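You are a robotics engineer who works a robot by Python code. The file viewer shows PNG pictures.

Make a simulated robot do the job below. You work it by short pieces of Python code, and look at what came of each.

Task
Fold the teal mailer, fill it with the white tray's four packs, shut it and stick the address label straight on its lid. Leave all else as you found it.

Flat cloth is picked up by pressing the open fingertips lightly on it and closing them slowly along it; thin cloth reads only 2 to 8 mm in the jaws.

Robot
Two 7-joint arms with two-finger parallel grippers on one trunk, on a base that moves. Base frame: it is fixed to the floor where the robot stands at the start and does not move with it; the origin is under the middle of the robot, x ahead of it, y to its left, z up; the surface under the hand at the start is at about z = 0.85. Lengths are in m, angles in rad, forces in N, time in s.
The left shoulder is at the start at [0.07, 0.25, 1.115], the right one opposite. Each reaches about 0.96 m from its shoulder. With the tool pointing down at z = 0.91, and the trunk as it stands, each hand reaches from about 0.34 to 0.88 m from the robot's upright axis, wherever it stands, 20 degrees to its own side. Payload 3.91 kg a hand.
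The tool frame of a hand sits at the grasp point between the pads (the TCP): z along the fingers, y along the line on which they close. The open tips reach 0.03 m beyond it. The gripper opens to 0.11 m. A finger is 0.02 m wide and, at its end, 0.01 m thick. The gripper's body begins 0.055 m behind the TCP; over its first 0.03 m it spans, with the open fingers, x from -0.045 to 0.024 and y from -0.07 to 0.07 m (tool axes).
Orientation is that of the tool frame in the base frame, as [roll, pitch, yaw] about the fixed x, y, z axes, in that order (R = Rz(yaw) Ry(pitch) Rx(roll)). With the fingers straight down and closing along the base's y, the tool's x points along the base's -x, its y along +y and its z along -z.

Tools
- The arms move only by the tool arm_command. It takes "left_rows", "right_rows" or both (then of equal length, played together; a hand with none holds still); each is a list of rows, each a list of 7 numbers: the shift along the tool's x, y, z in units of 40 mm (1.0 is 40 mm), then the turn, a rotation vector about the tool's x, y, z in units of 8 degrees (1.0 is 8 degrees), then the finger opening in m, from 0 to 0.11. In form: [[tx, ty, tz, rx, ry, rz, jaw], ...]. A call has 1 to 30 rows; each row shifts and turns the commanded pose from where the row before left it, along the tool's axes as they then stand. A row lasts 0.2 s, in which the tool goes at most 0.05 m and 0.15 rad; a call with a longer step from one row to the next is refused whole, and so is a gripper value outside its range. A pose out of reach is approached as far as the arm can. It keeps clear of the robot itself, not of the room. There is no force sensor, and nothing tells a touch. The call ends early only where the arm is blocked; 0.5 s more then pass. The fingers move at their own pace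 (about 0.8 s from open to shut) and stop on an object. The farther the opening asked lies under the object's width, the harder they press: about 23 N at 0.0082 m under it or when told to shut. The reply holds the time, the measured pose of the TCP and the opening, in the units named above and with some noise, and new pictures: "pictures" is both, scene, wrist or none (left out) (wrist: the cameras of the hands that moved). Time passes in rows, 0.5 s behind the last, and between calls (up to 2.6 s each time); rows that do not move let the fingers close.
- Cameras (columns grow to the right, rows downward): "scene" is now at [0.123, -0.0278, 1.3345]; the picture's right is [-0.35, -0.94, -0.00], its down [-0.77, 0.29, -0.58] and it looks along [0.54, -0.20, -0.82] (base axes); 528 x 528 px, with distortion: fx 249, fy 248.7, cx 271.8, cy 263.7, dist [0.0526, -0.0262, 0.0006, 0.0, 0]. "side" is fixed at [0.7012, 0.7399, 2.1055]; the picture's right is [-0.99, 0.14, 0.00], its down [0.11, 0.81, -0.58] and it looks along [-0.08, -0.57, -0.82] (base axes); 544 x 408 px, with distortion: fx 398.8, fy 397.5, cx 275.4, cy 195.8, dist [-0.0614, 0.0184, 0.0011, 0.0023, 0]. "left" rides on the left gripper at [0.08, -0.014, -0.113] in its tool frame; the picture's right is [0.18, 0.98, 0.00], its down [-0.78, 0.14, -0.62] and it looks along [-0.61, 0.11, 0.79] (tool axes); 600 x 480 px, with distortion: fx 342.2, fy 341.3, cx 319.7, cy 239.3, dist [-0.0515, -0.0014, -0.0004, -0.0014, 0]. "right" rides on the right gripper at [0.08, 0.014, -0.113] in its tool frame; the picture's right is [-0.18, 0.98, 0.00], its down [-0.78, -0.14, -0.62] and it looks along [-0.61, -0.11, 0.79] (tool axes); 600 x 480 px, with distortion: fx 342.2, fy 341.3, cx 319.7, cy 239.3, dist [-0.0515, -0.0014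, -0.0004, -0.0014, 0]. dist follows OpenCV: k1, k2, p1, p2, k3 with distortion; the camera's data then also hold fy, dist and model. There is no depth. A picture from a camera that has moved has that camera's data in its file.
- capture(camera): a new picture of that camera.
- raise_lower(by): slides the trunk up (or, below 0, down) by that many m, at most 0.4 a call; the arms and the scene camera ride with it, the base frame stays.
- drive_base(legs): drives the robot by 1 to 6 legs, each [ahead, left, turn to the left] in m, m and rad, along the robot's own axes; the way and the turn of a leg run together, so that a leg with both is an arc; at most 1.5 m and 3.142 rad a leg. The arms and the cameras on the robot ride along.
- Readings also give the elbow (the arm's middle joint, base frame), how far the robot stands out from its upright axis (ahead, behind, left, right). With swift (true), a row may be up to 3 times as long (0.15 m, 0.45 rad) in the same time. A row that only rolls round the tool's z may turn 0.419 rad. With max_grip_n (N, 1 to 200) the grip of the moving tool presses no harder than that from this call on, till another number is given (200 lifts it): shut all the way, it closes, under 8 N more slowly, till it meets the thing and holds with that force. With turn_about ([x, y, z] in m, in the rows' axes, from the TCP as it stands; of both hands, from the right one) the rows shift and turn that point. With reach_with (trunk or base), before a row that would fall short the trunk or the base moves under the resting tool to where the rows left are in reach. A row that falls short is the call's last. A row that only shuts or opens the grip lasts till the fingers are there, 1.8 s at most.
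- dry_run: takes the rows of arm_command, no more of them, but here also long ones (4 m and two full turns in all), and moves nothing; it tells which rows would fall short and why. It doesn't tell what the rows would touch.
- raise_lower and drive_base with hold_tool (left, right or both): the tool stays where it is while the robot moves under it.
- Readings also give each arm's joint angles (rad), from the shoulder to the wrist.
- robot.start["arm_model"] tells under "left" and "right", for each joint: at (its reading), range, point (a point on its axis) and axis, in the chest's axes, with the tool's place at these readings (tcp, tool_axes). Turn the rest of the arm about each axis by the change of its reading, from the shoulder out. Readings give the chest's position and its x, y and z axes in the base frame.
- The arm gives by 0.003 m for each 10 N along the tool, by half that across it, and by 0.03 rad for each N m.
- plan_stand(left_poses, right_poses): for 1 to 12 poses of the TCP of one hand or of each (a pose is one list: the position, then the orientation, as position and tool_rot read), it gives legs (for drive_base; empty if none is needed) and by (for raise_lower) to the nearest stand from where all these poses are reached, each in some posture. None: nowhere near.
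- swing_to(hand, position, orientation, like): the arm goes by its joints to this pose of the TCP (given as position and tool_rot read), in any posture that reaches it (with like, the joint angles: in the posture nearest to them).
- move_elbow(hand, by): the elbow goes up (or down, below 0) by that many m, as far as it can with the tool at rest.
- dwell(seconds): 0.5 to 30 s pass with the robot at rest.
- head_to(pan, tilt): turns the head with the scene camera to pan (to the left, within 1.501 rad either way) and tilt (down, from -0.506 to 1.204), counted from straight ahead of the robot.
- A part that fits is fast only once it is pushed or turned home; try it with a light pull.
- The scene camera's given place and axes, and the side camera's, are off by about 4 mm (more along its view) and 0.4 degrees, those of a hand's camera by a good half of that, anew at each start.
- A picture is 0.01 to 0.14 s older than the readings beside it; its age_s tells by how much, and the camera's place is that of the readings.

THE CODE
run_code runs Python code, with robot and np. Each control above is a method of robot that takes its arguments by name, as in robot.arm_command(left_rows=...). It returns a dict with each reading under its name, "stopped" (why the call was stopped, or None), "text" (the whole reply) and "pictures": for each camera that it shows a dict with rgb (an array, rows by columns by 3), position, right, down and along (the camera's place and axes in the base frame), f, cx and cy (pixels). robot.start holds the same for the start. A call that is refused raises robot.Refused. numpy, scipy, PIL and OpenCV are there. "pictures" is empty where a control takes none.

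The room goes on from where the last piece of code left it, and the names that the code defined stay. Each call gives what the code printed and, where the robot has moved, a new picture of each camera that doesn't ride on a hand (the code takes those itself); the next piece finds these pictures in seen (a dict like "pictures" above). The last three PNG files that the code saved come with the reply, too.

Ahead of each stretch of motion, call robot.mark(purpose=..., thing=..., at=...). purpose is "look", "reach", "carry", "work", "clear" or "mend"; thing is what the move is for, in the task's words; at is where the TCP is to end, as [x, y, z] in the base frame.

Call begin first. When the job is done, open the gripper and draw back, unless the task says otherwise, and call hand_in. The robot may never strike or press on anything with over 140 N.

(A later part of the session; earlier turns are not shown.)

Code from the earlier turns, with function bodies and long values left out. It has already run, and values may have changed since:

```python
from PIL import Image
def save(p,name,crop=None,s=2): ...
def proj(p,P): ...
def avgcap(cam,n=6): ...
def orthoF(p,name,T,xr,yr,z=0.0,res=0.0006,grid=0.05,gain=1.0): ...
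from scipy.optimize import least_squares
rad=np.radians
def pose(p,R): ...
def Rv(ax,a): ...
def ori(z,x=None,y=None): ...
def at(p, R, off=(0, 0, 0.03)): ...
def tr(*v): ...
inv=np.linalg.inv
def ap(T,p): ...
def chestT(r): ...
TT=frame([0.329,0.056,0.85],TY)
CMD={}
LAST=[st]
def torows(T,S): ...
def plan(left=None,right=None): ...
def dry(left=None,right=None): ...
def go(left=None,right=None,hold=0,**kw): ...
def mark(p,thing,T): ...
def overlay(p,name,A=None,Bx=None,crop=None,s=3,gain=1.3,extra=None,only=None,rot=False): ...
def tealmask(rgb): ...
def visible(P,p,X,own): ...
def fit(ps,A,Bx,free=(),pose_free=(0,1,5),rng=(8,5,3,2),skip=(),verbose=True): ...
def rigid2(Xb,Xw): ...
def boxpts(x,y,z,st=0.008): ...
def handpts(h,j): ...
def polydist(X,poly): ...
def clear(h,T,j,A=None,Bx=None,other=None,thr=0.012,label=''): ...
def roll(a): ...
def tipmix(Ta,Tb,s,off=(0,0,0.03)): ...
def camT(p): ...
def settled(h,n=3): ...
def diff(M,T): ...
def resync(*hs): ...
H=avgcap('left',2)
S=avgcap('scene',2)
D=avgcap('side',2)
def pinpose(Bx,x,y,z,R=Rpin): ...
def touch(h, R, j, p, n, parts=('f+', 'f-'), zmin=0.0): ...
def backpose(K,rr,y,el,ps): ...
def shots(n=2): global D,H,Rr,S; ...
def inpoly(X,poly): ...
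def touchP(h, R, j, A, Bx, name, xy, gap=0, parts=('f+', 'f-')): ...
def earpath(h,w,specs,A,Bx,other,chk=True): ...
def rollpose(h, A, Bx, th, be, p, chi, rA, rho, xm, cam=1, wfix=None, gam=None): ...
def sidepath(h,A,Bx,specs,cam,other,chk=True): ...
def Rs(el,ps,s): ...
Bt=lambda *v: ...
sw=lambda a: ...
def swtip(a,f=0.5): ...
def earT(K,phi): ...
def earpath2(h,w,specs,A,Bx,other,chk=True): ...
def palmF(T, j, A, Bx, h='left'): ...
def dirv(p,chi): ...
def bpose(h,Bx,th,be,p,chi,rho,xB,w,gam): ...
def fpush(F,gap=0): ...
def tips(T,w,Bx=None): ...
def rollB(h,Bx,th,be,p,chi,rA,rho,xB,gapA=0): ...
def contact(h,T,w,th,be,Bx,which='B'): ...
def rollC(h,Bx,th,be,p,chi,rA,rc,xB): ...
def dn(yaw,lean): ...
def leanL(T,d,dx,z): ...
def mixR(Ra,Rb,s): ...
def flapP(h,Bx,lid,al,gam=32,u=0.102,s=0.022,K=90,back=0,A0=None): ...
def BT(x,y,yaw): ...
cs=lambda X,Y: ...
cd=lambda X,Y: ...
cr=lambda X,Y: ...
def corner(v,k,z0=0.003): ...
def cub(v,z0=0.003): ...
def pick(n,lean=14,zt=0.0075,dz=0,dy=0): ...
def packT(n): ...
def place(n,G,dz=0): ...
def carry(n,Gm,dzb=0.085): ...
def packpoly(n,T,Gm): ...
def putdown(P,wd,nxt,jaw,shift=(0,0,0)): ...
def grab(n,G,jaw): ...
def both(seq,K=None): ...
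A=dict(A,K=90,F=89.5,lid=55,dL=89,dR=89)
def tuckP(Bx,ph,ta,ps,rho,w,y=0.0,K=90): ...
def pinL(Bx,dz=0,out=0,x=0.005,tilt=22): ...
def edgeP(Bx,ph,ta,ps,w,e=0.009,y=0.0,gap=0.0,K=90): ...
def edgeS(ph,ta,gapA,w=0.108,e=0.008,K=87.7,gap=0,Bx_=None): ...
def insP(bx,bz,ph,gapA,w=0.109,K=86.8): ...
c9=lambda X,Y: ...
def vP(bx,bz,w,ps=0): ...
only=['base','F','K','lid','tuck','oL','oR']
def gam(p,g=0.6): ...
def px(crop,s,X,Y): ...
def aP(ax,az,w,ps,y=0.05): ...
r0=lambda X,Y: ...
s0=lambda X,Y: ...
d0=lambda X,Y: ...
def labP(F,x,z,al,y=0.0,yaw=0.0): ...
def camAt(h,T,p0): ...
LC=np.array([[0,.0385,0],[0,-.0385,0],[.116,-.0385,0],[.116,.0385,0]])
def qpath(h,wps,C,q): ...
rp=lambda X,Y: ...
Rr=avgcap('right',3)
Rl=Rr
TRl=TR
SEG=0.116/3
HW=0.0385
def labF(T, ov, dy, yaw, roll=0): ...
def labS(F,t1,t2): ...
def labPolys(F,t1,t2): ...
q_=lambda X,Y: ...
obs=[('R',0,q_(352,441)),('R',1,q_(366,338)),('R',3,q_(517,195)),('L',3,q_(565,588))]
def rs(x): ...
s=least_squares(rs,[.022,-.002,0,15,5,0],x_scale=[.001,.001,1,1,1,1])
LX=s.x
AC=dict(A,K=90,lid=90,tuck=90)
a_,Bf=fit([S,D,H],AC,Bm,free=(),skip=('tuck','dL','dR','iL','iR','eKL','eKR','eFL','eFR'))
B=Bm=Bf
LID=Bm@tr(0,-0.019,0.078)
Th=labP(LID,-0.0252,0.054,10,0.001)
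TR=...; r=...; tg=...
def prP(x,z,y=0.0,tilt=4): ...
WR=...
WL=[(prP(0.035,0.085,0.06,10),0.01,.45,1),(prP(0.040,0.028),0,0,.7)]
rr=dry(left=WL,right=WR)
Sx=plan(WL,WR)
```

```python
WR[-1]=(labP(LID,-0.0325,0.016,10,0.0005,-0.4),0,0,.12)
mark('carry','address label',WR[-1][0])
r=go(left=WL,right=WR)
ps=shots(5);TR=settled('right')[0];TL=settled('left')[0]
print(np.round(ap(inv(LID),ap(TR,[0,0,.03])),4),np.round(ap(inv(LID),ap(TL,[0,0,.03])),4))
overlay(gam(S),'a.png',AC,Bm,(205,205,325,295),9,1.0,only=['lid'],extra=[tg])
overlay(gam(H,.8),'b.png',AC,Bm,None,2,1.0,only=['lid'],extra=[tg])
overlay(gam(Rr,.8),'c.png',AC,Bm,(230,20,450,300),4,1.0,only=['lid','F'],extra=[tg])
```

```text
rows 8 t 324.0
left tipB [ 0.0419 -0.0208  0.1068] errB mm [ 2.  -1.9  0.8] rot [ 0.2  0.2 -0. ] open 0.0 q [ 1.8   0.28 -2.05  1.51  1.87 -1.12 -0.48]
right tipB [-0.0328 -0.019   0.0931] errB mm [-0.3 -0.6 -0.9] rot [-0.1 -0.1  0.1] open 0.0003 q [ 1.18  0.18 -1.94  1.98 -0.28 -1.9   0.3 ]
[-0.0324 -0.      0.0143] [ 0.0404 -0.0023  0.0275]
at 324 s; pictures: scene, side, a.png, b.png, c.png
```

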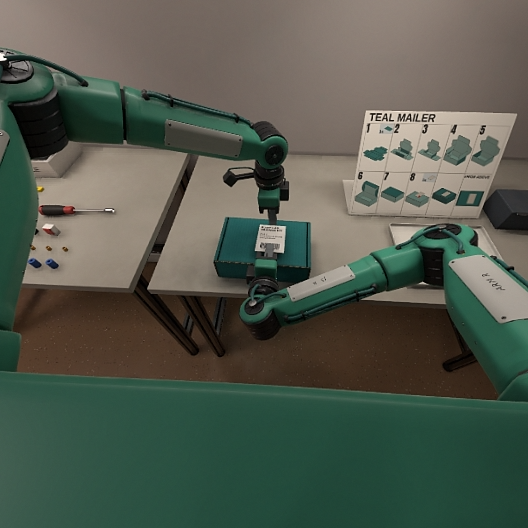

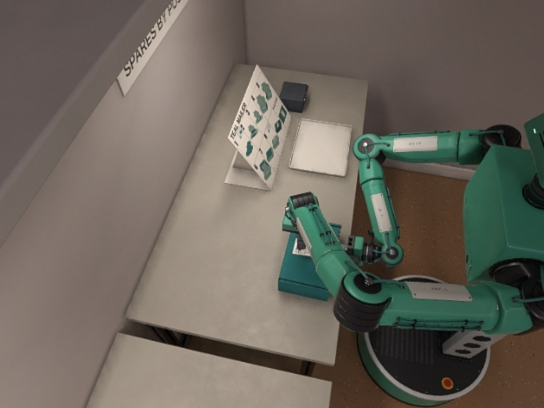

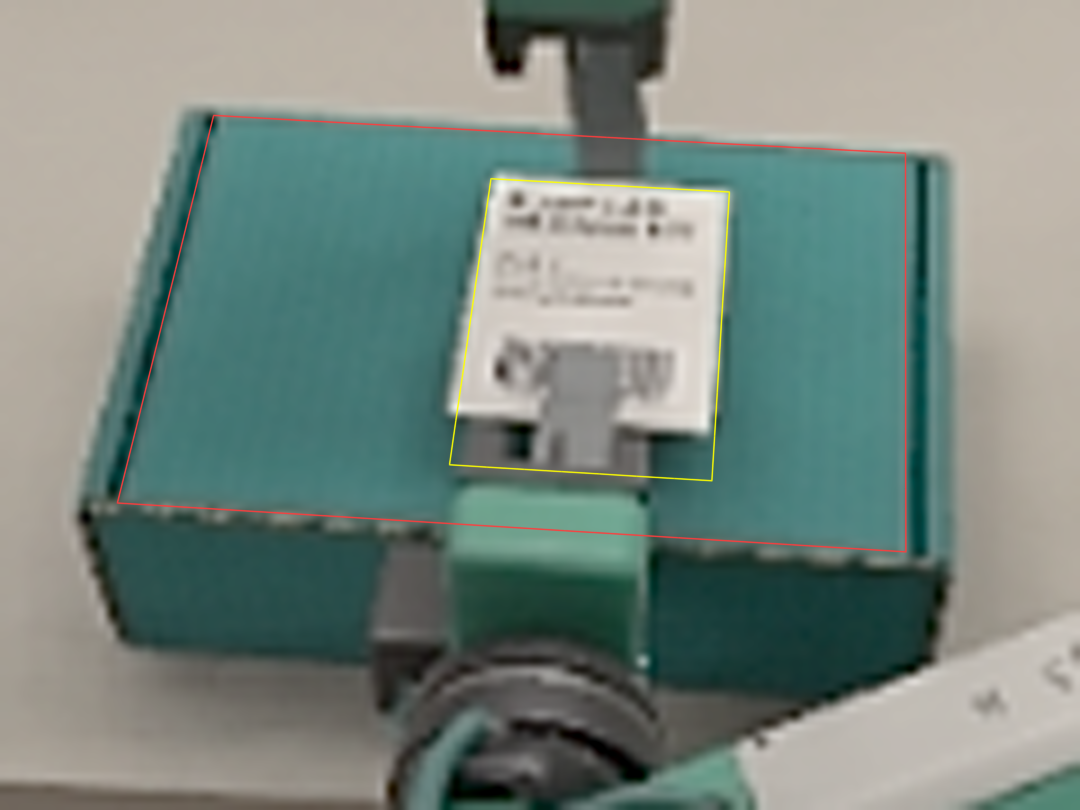

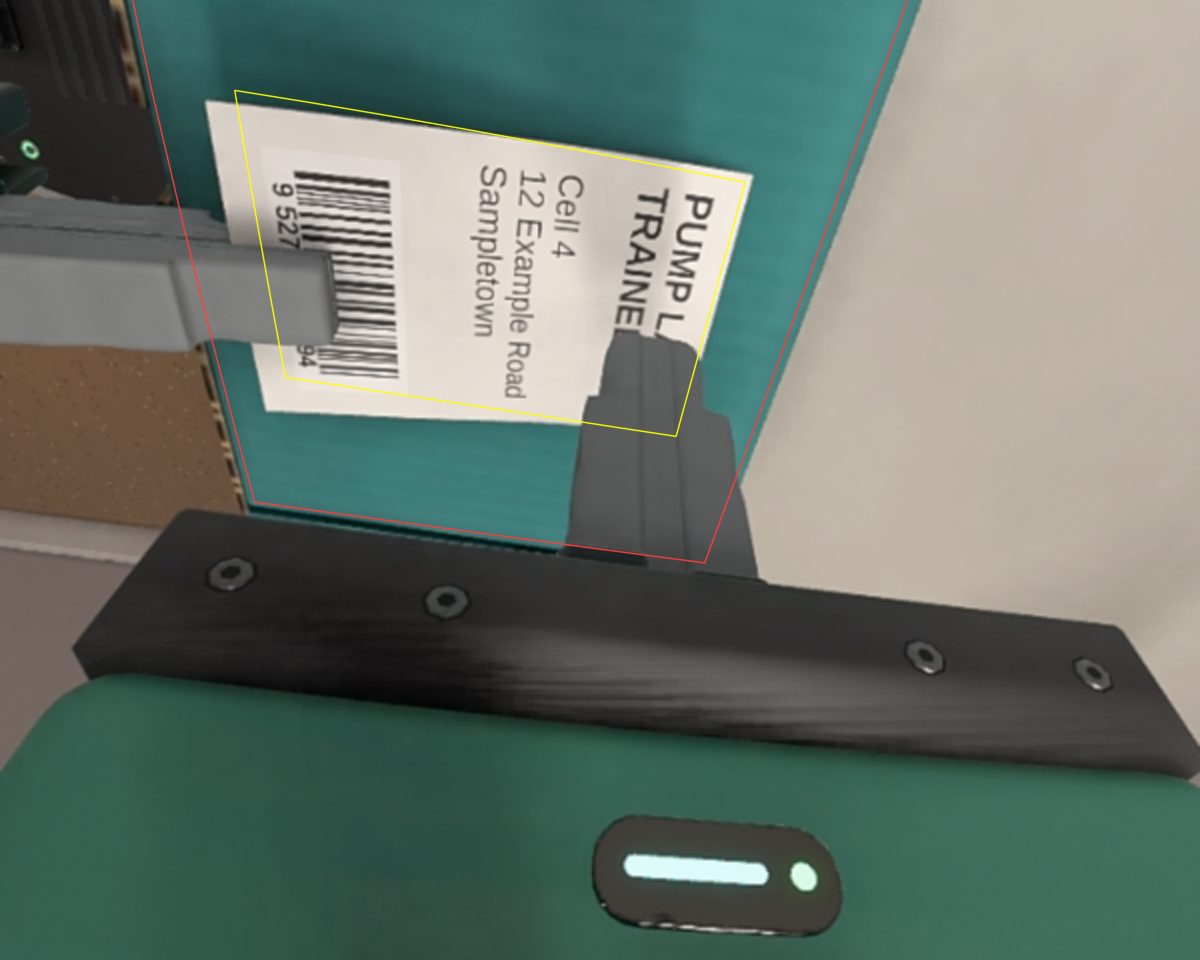

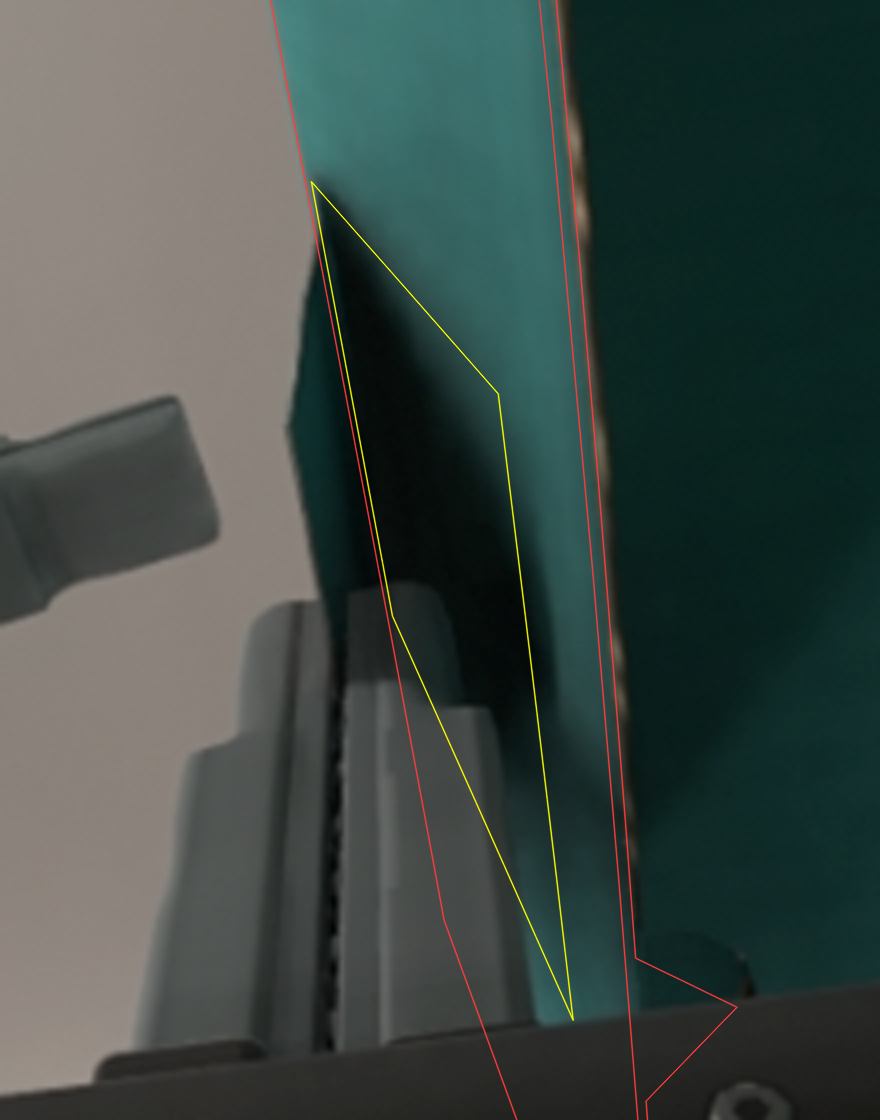

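```python
P1=prP(0.040,-0.005,0.002)
mark('work','address label (press its far end onto the lid)',P1)
r=go(left=[(prP(0.040,0.005,0.002),0,.3,.3),(P1,0,0,.1)],hold=1)
ps=shots(4);TR=settled('right')[0];TL=settled('left',5)[0]
print(np.round(ap(inv(LID),ap(TR,[0,0,.03])),4),np.round(ap(inv(LID),ap(TL,[0,0,.03])),4))
overlay(gam(S),'a.png',AC,Bm,(205,205,325,295),9,1.0,only=['lid'],extra=[tg])
overlay(gam(H,.8),'b.png',AC,Bm,None,2,1.0,only=['lid'],extra=[tg])
overlay(gam(Rr,.6),'c.png',AC,Bm,(230,20,450,300),4,1.0,only=['lid','F'])
```

```text
rows 6 t 325.3
left tipB [ 0.041  -0.0188  0.0783] errB mm [ 1.1 -1.9  5.3] rot [ 0.1  0.2 -0. ] open 0.0 q [ 1.76  0.27 -2.08  1.5   1.84 -1.08 -0.48]
[-0.0318 -0.0004  0.0144] [ 0.0391 -0.0008 -0.0003]
at 325 s; pictures: scene, side, a.png, b.png, c.png
```

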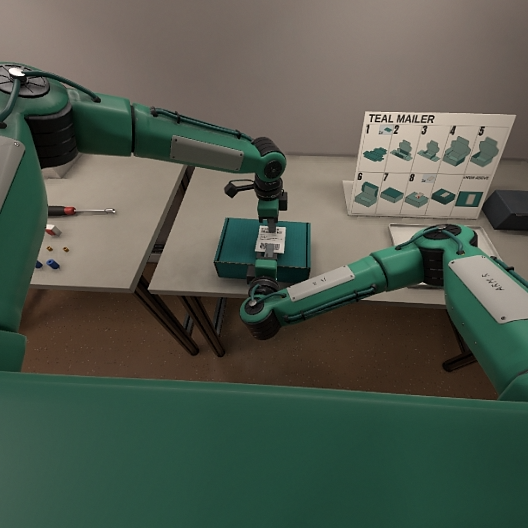

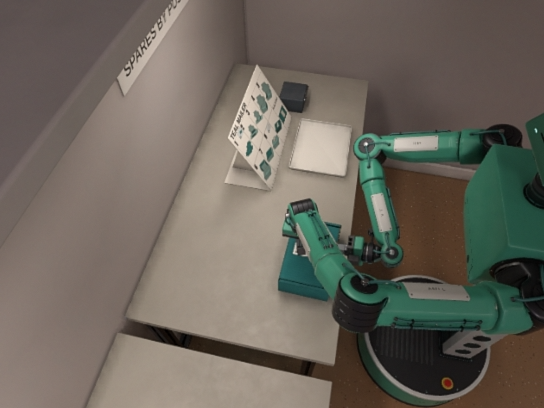

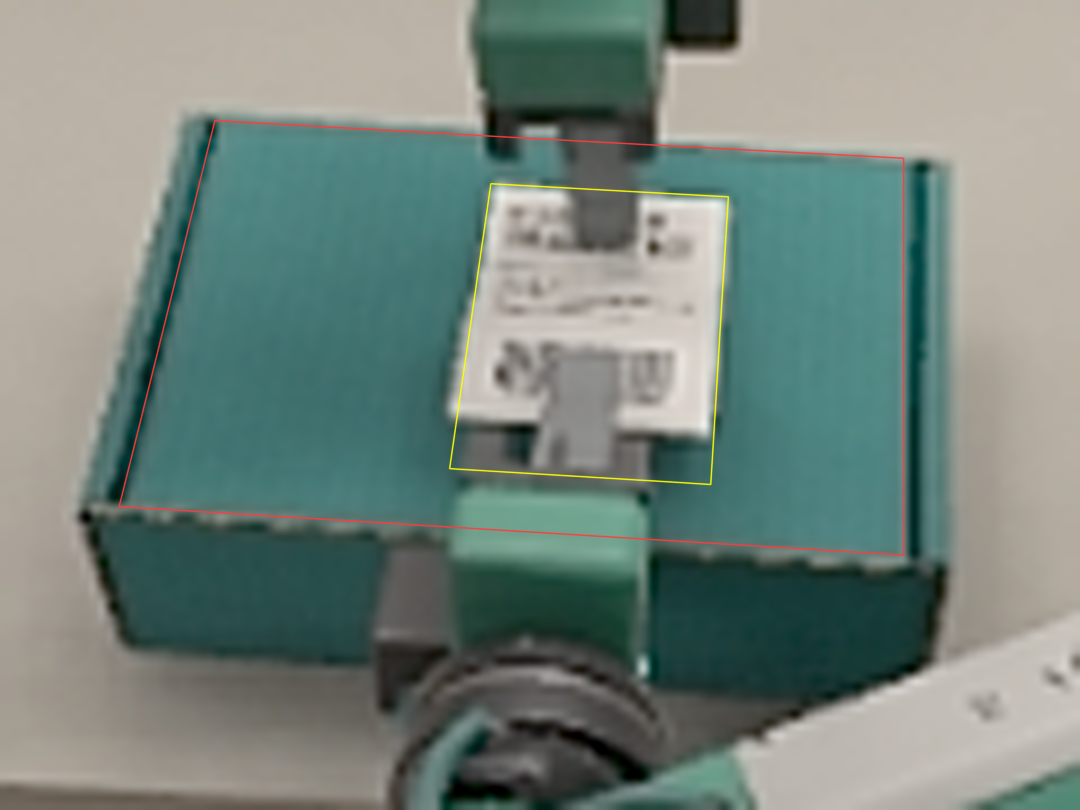

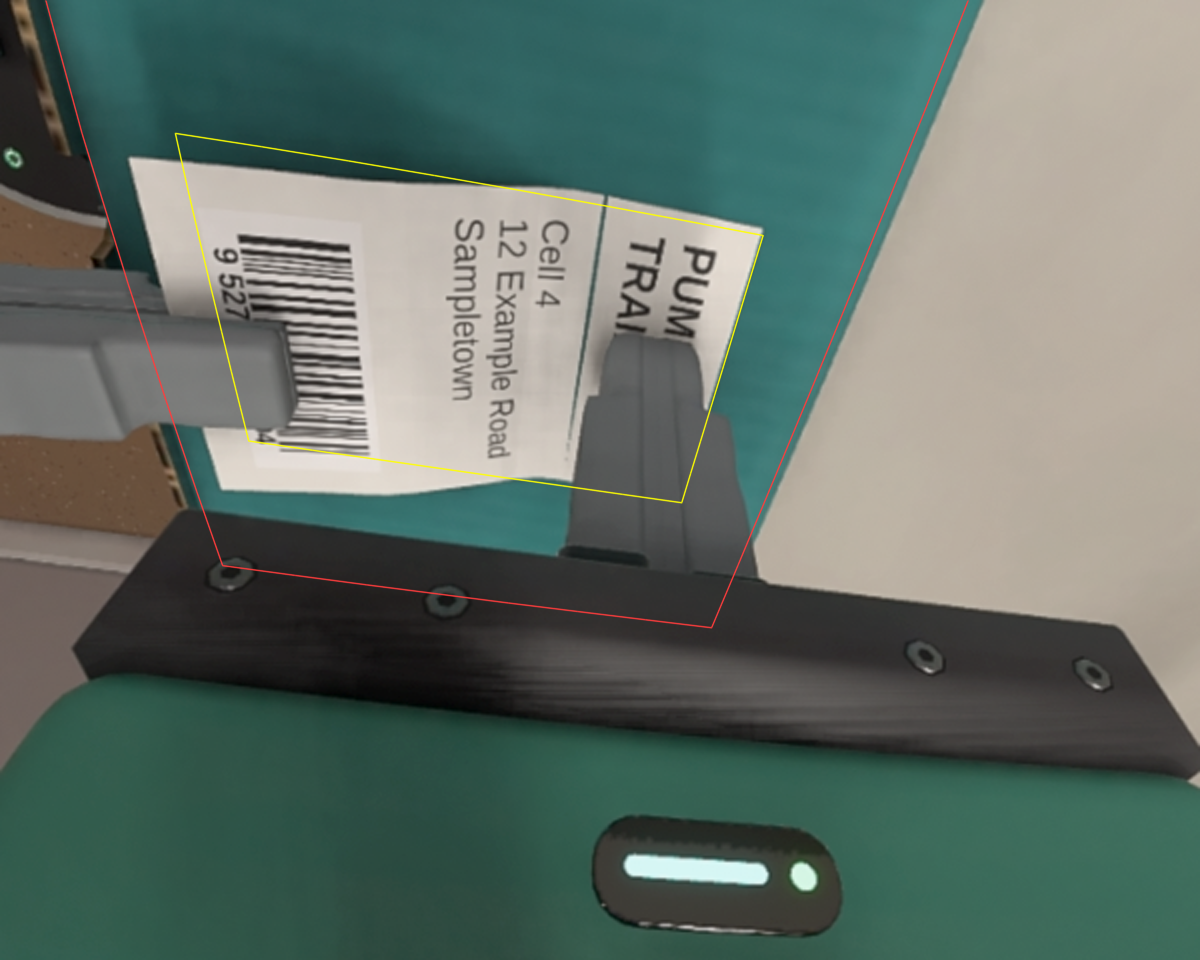

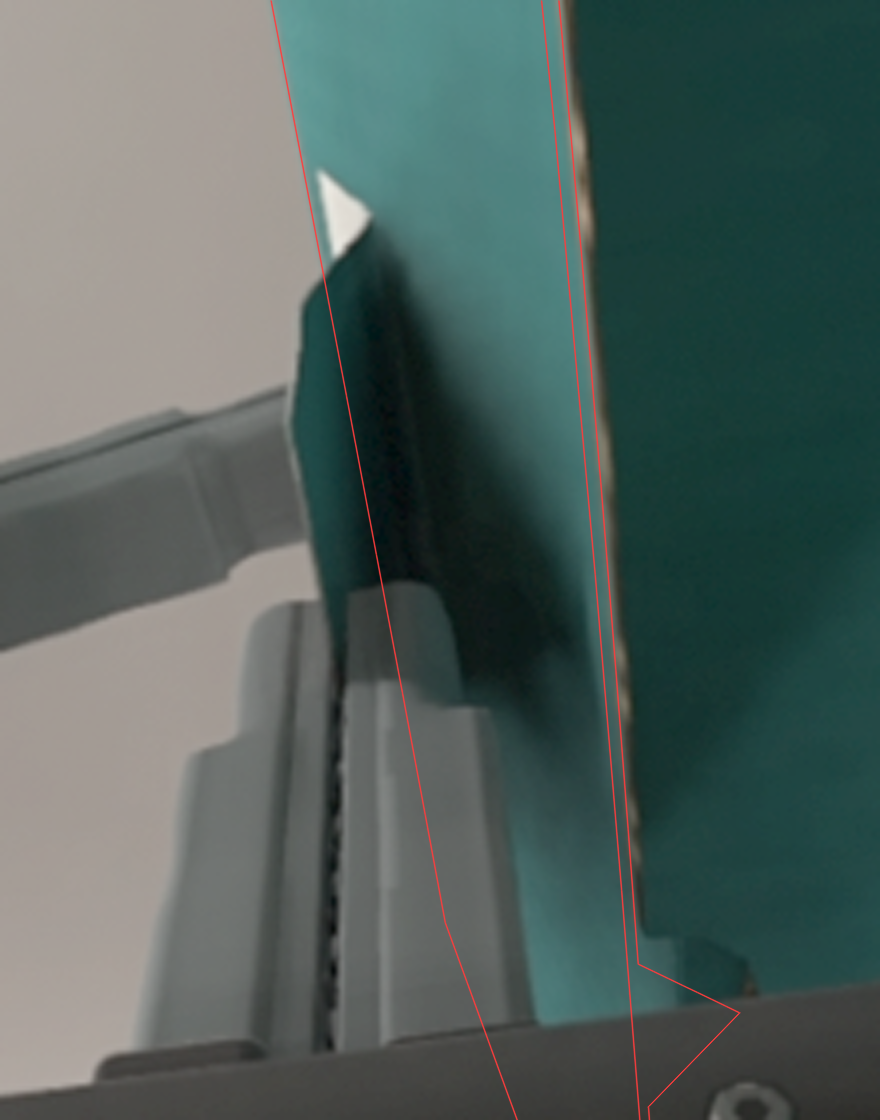

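```python
H=avgcap('left',8)
save(H,'a.png',(240,80,390,250),6)
Image.fromarray(orthoF(H,None,LID,(-0.09,0.09),(-0.07,0.07),z=0.0,res=0.0002,grid=0)).save('b.png')
```

```text
at 325 s; pictures: a.png, b.png
```

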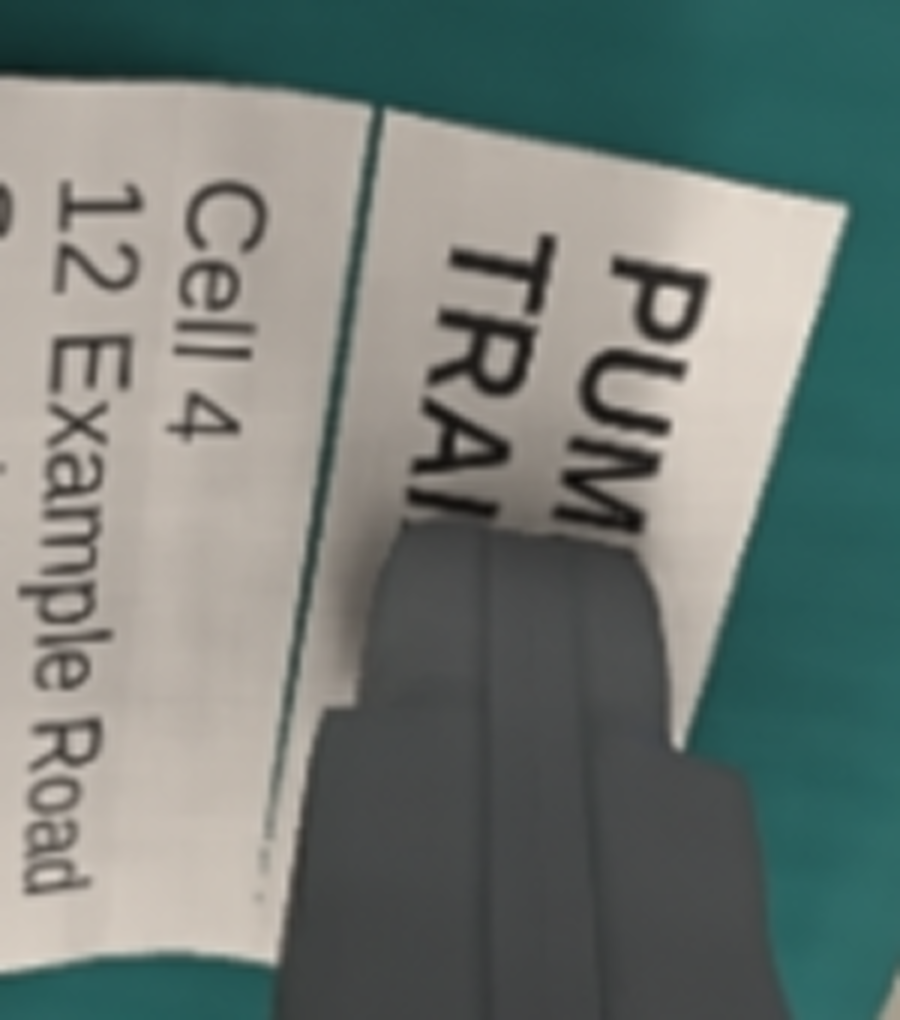

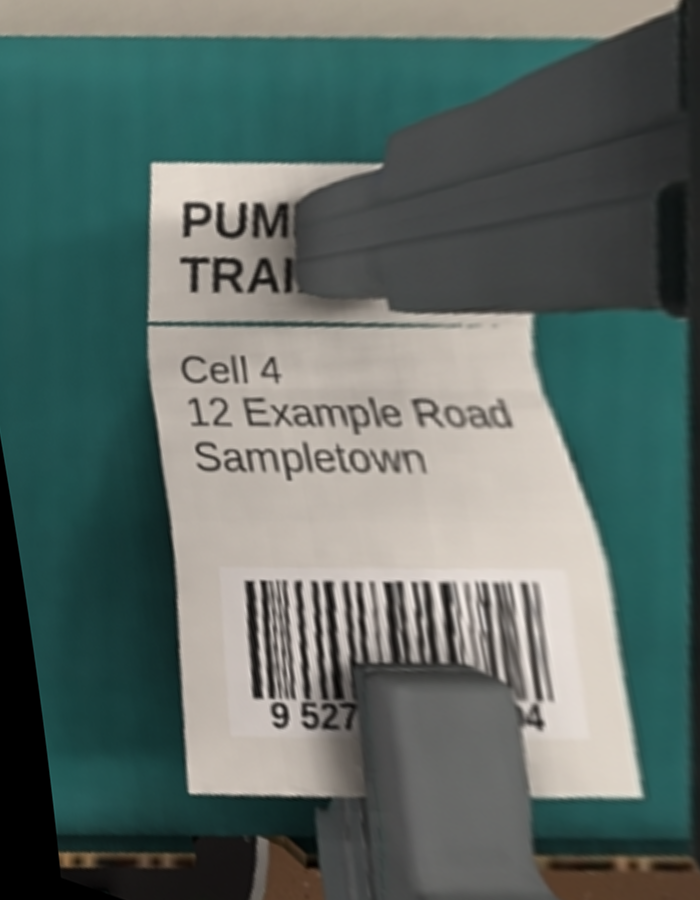

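```python
R1=labP(LID,-0.0325,0.020,10,0.0005,-0.4)
Rrest=labP(Bm,-0.07,0.20,35,-0.24)
WR=[(labP(LID,-0.075,0.024,10,0.0,-0.4),.009,.25,.45),(labP(LID,-0.09,0.07,18,-0.06),.03,.45,.9),(Rrest,.08,0,1)]
rr=robot.dry_run(right_rows=torows(CMD['right'],[(R1,.008)]+[(w[0],w[1]) for w in WR]));print(rr['text'])
if rr['text'].startswith('every'):
    mark('clear','address label',Rrest)
    r=go(right=[(R1,.008,0,1)],hold=1)
    for T,j in plan(right=WR)['right']: clear('right',T,j,AC,Bm,(CMD['left'],0),0.004)
    r=go(right=WR)
    ps=shots(4)
    overlay(gam(S),'a.png',AC,Bm,(205,205,325,295),9,1.0,only=['lid'],extra=[tg])
    overlay(gam(H,.8),'b.png',AC,Bm,None,2,1.0,only=['lid'],extra=[tg])
```

```text
right hand would fall short: row 4 (row 4: joint 4 at its end (1 is at the shoulder); short by 0.05 m and 0.087 rad; the last pose is in reach with the trunk moved by 0.05 m; with reach_with the robot looks for a place from which the rows are in reach)
at 325 s; pictures: scene, side
```

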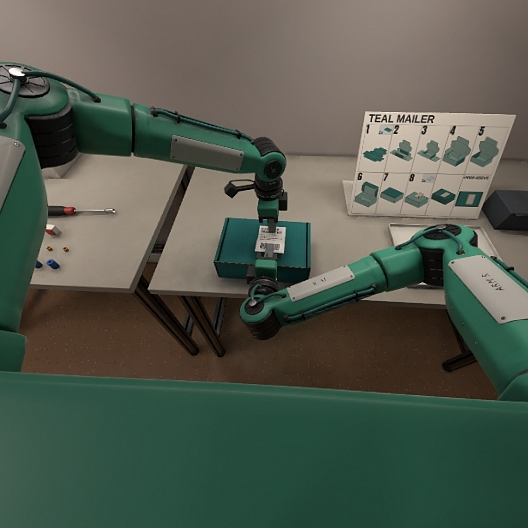

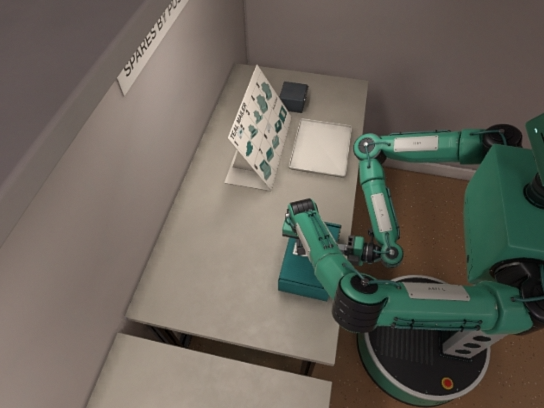

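```python
Rrest=labP(Bm,-0.03,0.15,22,-0.225,25)
WR=[(labP(LID,-0.075,0.024,10,0.0,-0.4),.009,.25,.45),(labP(LID,-0.08,0.055,14,-0.075,8),.03,.45,.9),(Rrest,.08,0,1)]
rr=robot.dry_run(right_rows=torows(CMD['right'],[(R1,.008)]+[(w[0],w[1]) for w in WR]));print(rr['text'])
if rr['text'].startswith('every'):
    mark('clear','address label',Rrest)
    r=go(right=[(R1,.008,0,1)],hold=1)
    for T,j in plan(right=WR)['right']: clear('right',T,j,AC,Bm,(CMD['left'],0),0.004)
    r=go(right=WR)
    ps=shots(4)
    overlay(gam(S),'a.png',AC,Bm,(205,205,325,295),9,1.0,only=['lid'],extra=[tg])
    overlay(gam(H,.8),'b.png',AC,Bm,None,2,1.0,only=['lid'],extra=[tg])
    save(gam(Rr,.7),'c.png',None,2)
```

```text
every row is in reach
rows 2 t 326.9
right tipB [-0.0344 -0.0182  0.098 ] errB mm [-1.9  0.3 -0. ] rot [ 0.1 -0.1  0.1] open 0.0081 q [ 1.18  0.18 -1.94  1.97 -0.28 -1.9   0.3 ]
 
 
 
 
 
 
 
 
 
rows 9 t 329.8
right tipB [-0.0321 -0.2222  0.1522] errB mm [-2.1  2.8  2. ] rot [ 0.4 -0.3  0. ] open 0.0796 q [ 1.6   1.05 -2.15  2.4  -0.22 -0.94  0.21]
at 330 s; pictures: scene, side, a.png, b.png, c.png
```

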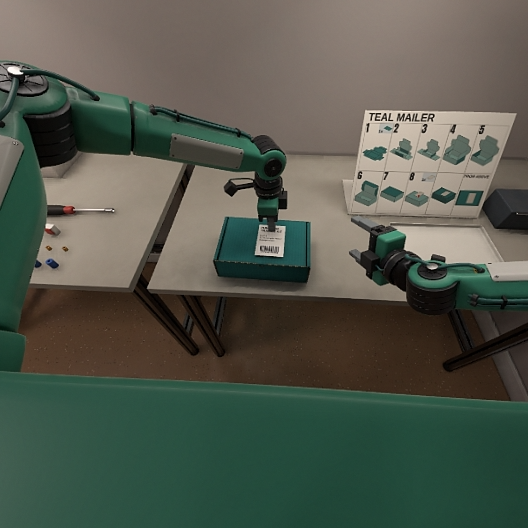

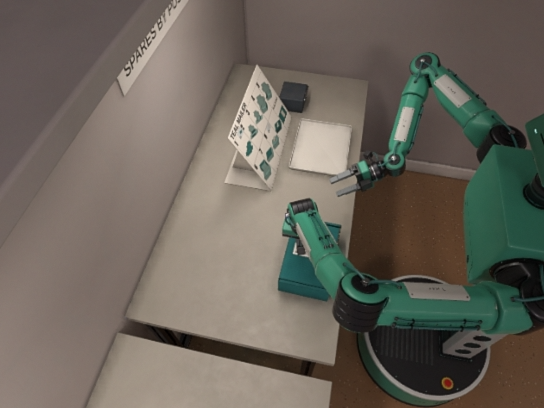

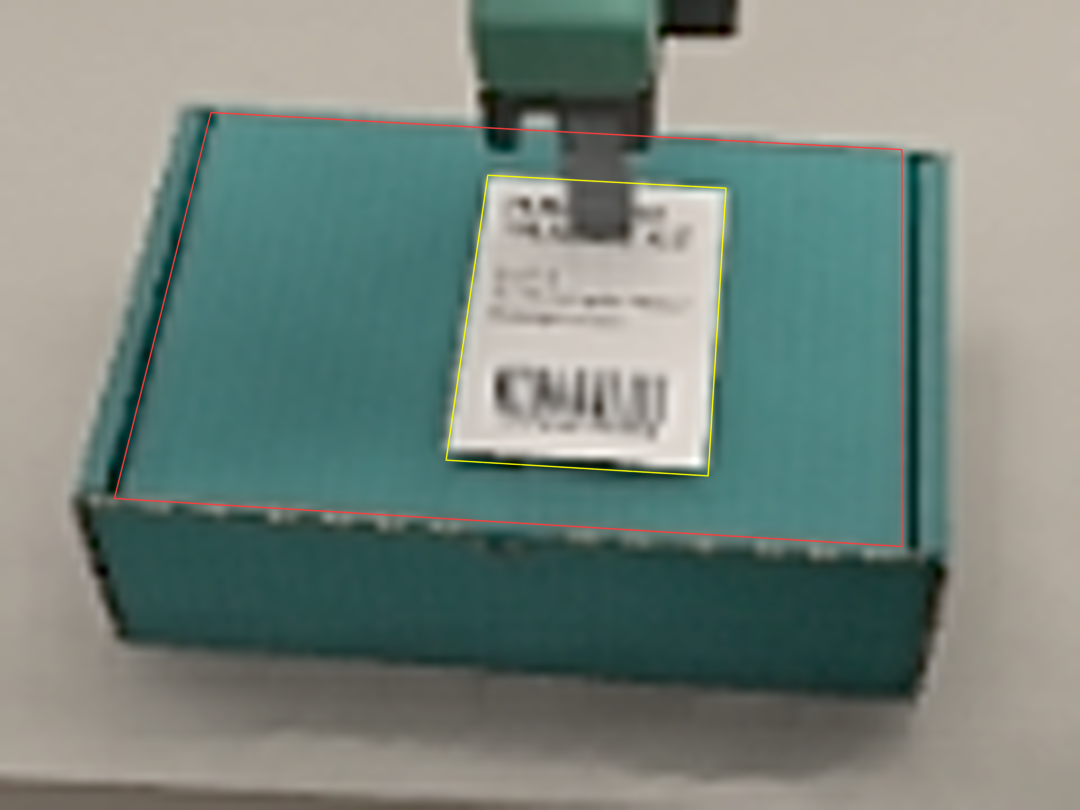

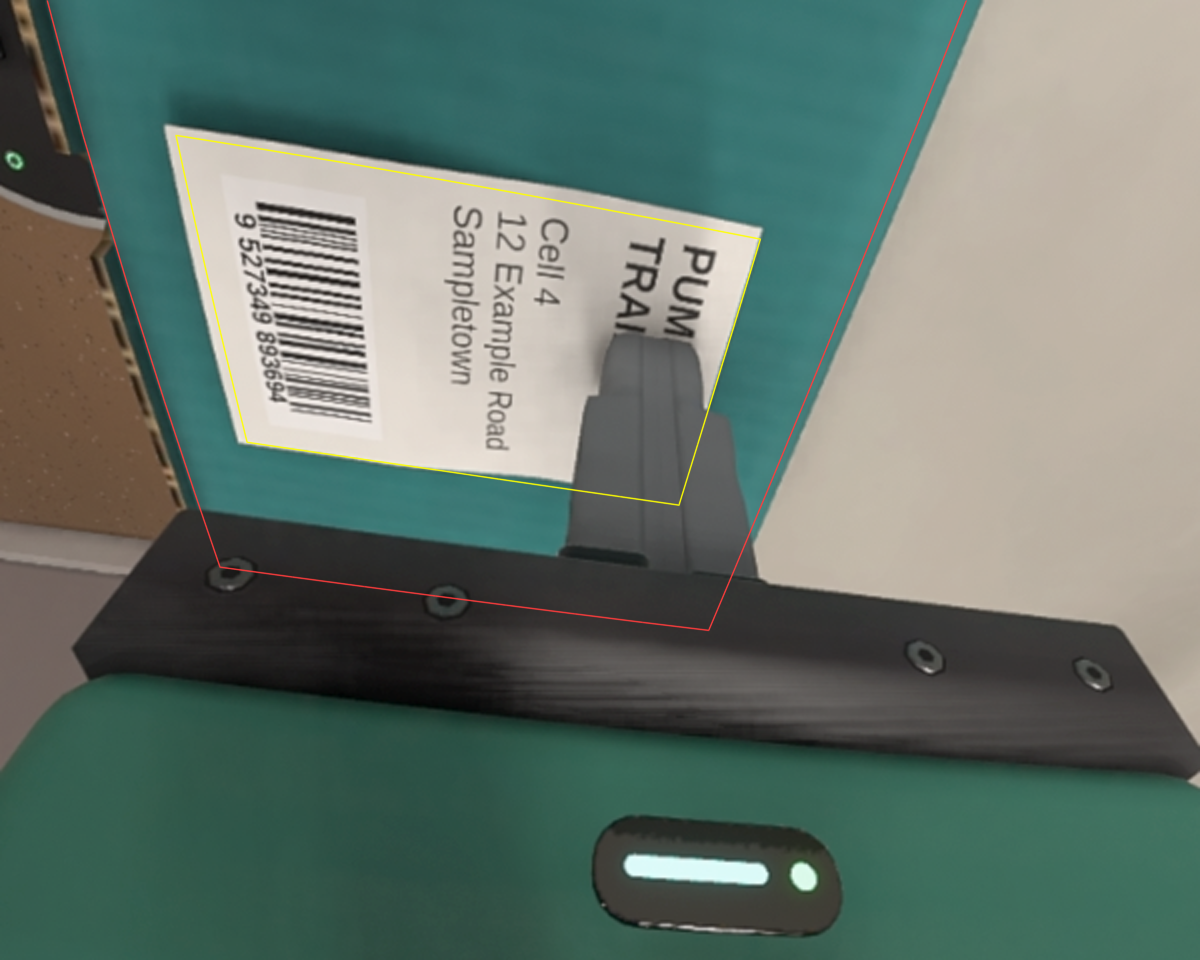

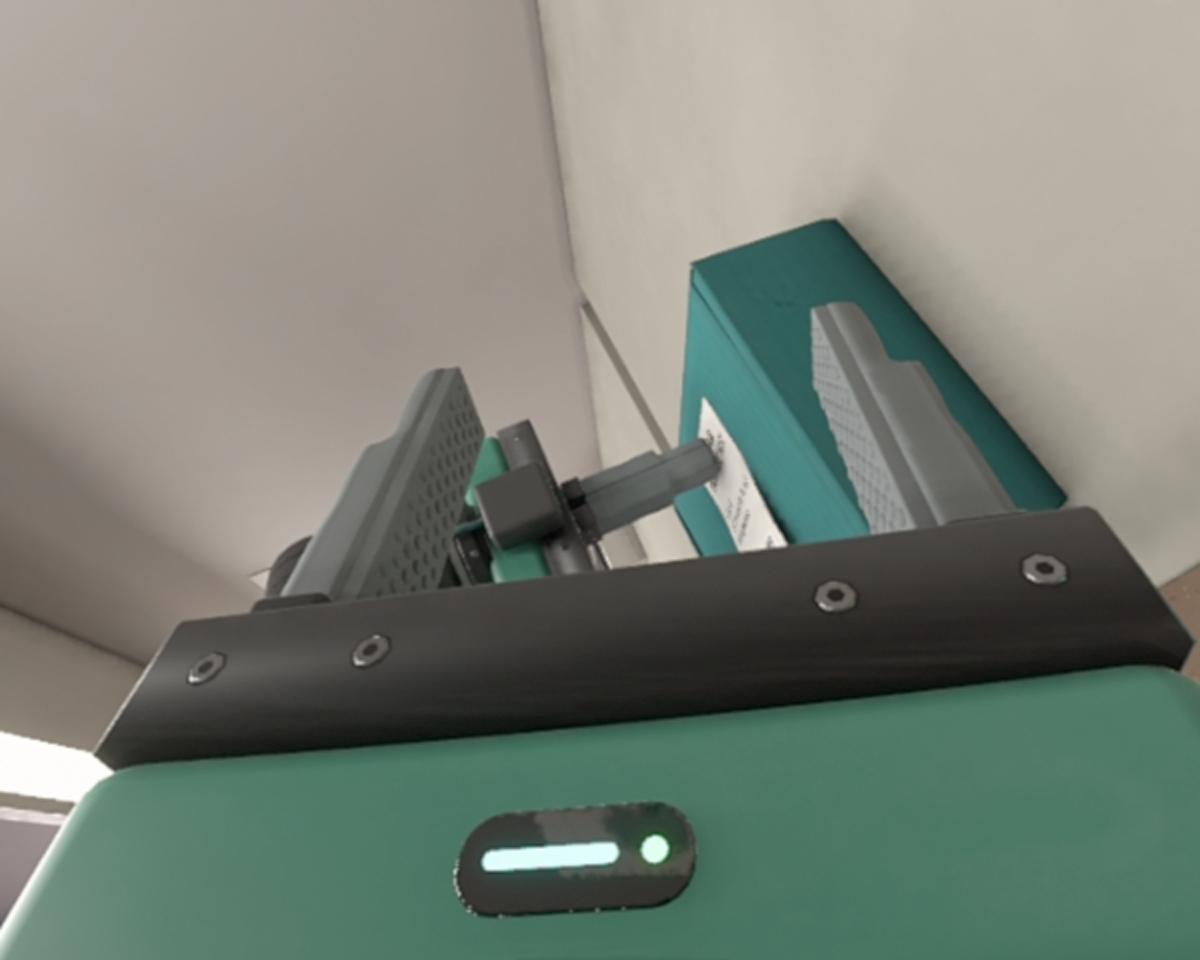

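```python
P2=prP(0.001,-0.0055,0.002)
mark('work','address label (press its middle onto the lid)',P2)
r=go(left=[(prP(0.038,0.010,0.002),0,.4,.25),(prP(0.002,0.011,0.002),0,.3,.4),(P2,0,0,.12)],hold=1)
ps=shots(4);TL=settled('left',5)[0]
print(np.round(ap(inv(LID),ap(TL,[0,0,.03])),4))
overlay(gam(S),'a.png',AC,Bm,(205,205,325,295),9,1.0,only=['lid'],extra=[tg])
save(gam(H,.8),'b.png',None,2)
save(gam(Rr,.7),'c.png',(300,100,480,290),5)
```

```text
rows 8 t 331.5
left tipB [ 0.0045 -0.0207  0.0765] errB mm [ 3.5 -3.9  4. ] rot [ 0.2 -0.  -0. ] open 0.0 q [ 1.8   0.3  -2.09  1.64  1.8  -1.05 -0.38]
[ 0.0032 -0.0011 -0.0019]
at 332 s; pictures: scene, side, a.png, b.png, c.png
```

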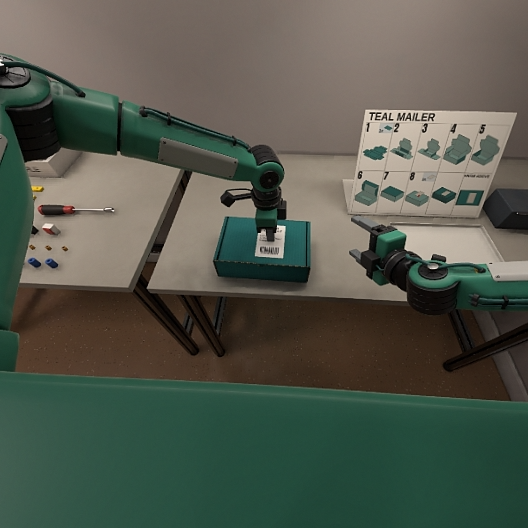

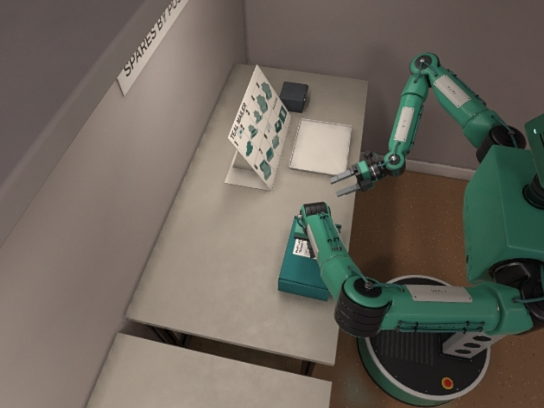

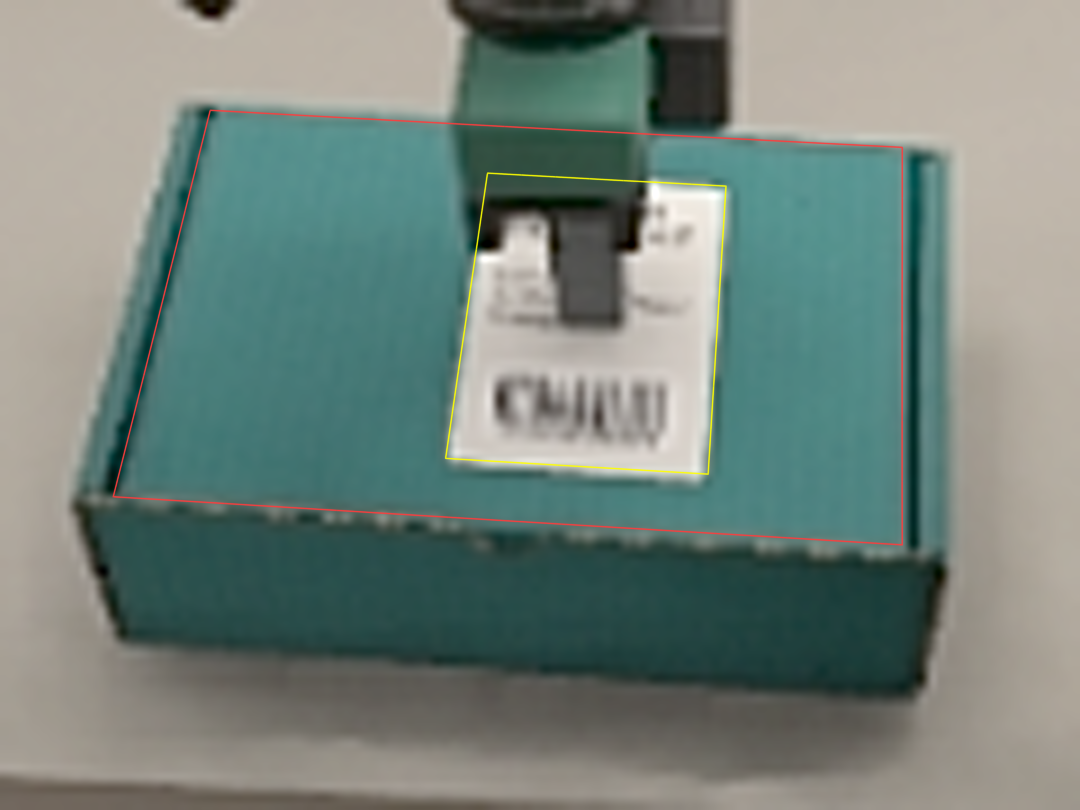

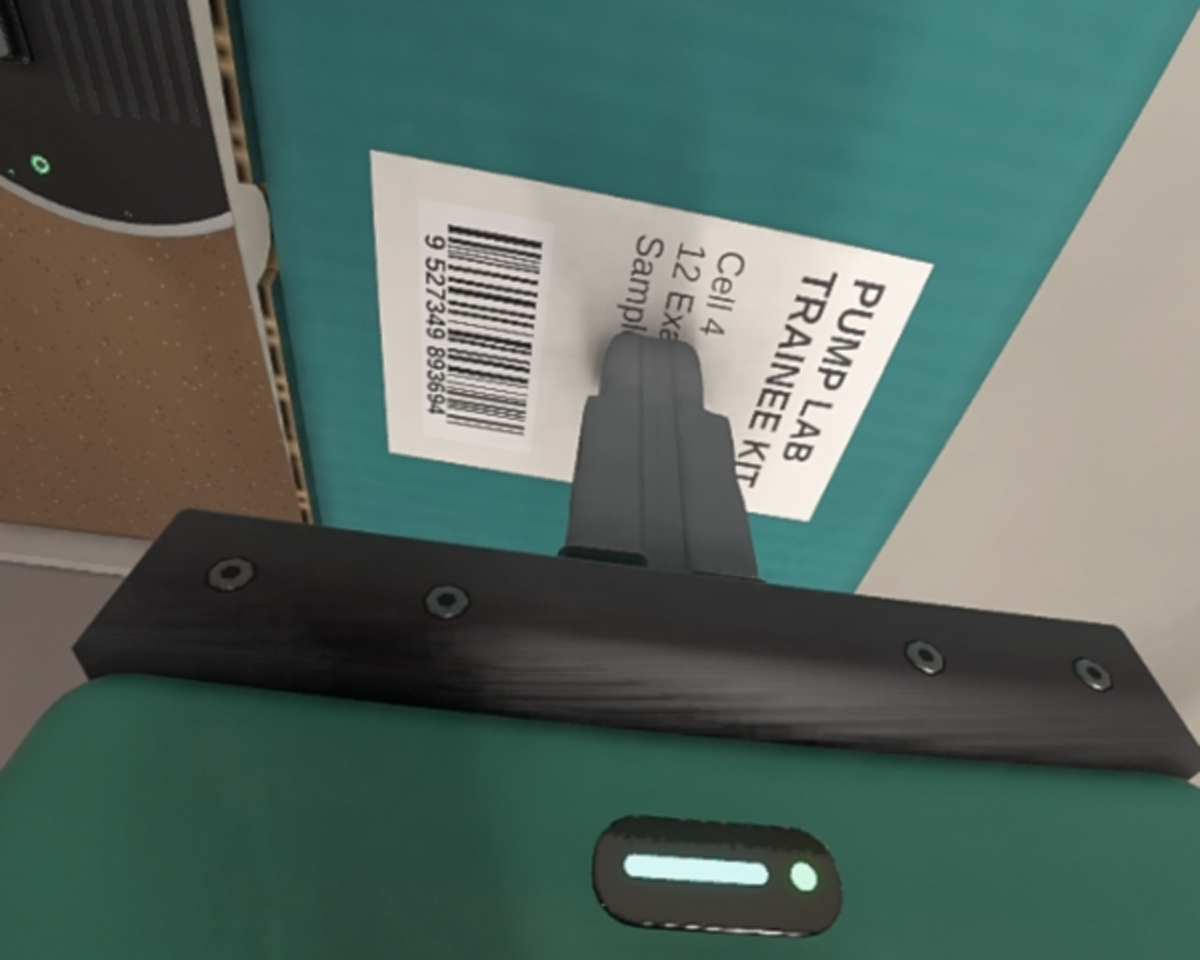

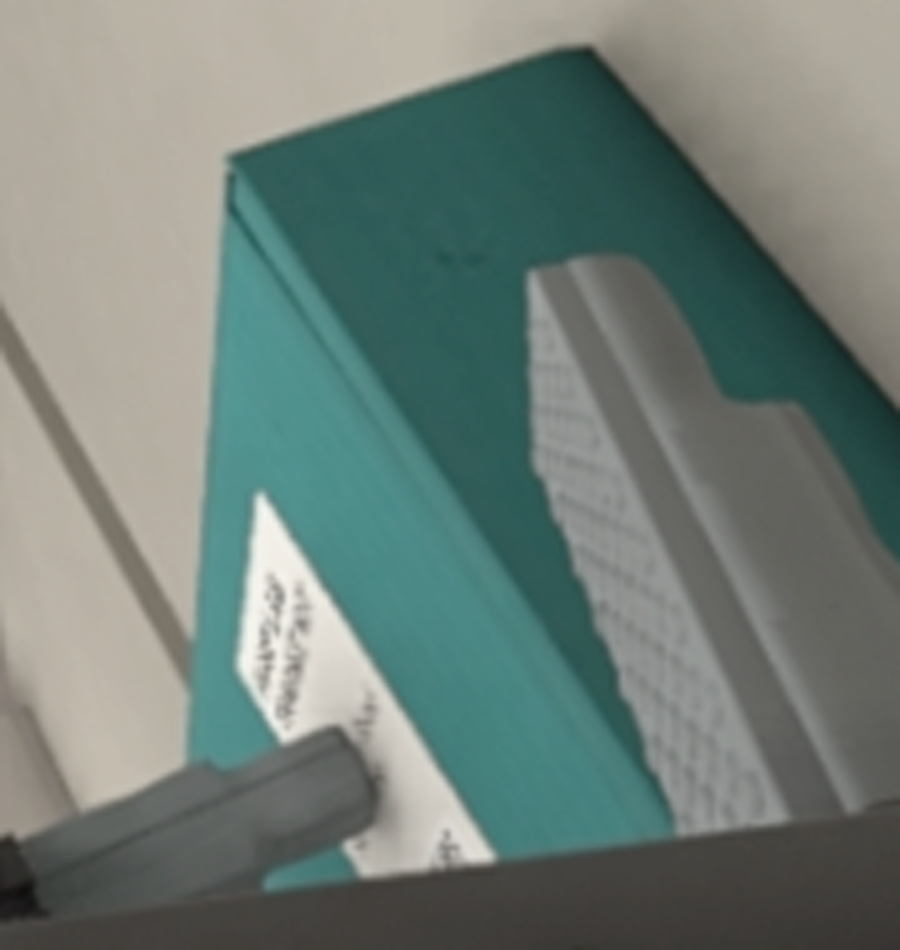

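```python
P3=prP(-0.042,-0.0075,0.003)
mark('work','address label (press its near end onto the lid)',P3)
r=go(left=[(prP(-0.001,0.008,0.002),0,.4,.25),(prP(-0.041,0.008,0.003),0,.3,.4),(P3,0,0,.12)],hold=2)
ps=shots(4);TL=settled('left',5)[0]
print(np.round(ap(inv(LID),ap(TL,[0,0,.03])),4))
overlay(gam(S),'a.png',AC,Bm,(205,205,325,295),9,1.0,only=['lid'],extra=[tg])
save(gam(H,.8),'b.png',None,2)
save(gam(Rr,.7),'c.png',(300,100,480,290),5)
```

```text
rows 9 t 333.4
left tipB [-0.0411 -0.0188  0.0759] errB mm [ 0.9 -3.   5.4] rot [ 0.4 -0.   0.1] open 0.0 q [ 1.83  0.32 -2.13  1.78  1.75 -1.   -0.25]
[-0.0417  0.0023 -0.0031]
at 333 s; pictures: scene, side, a.png, b.png, c.png
```

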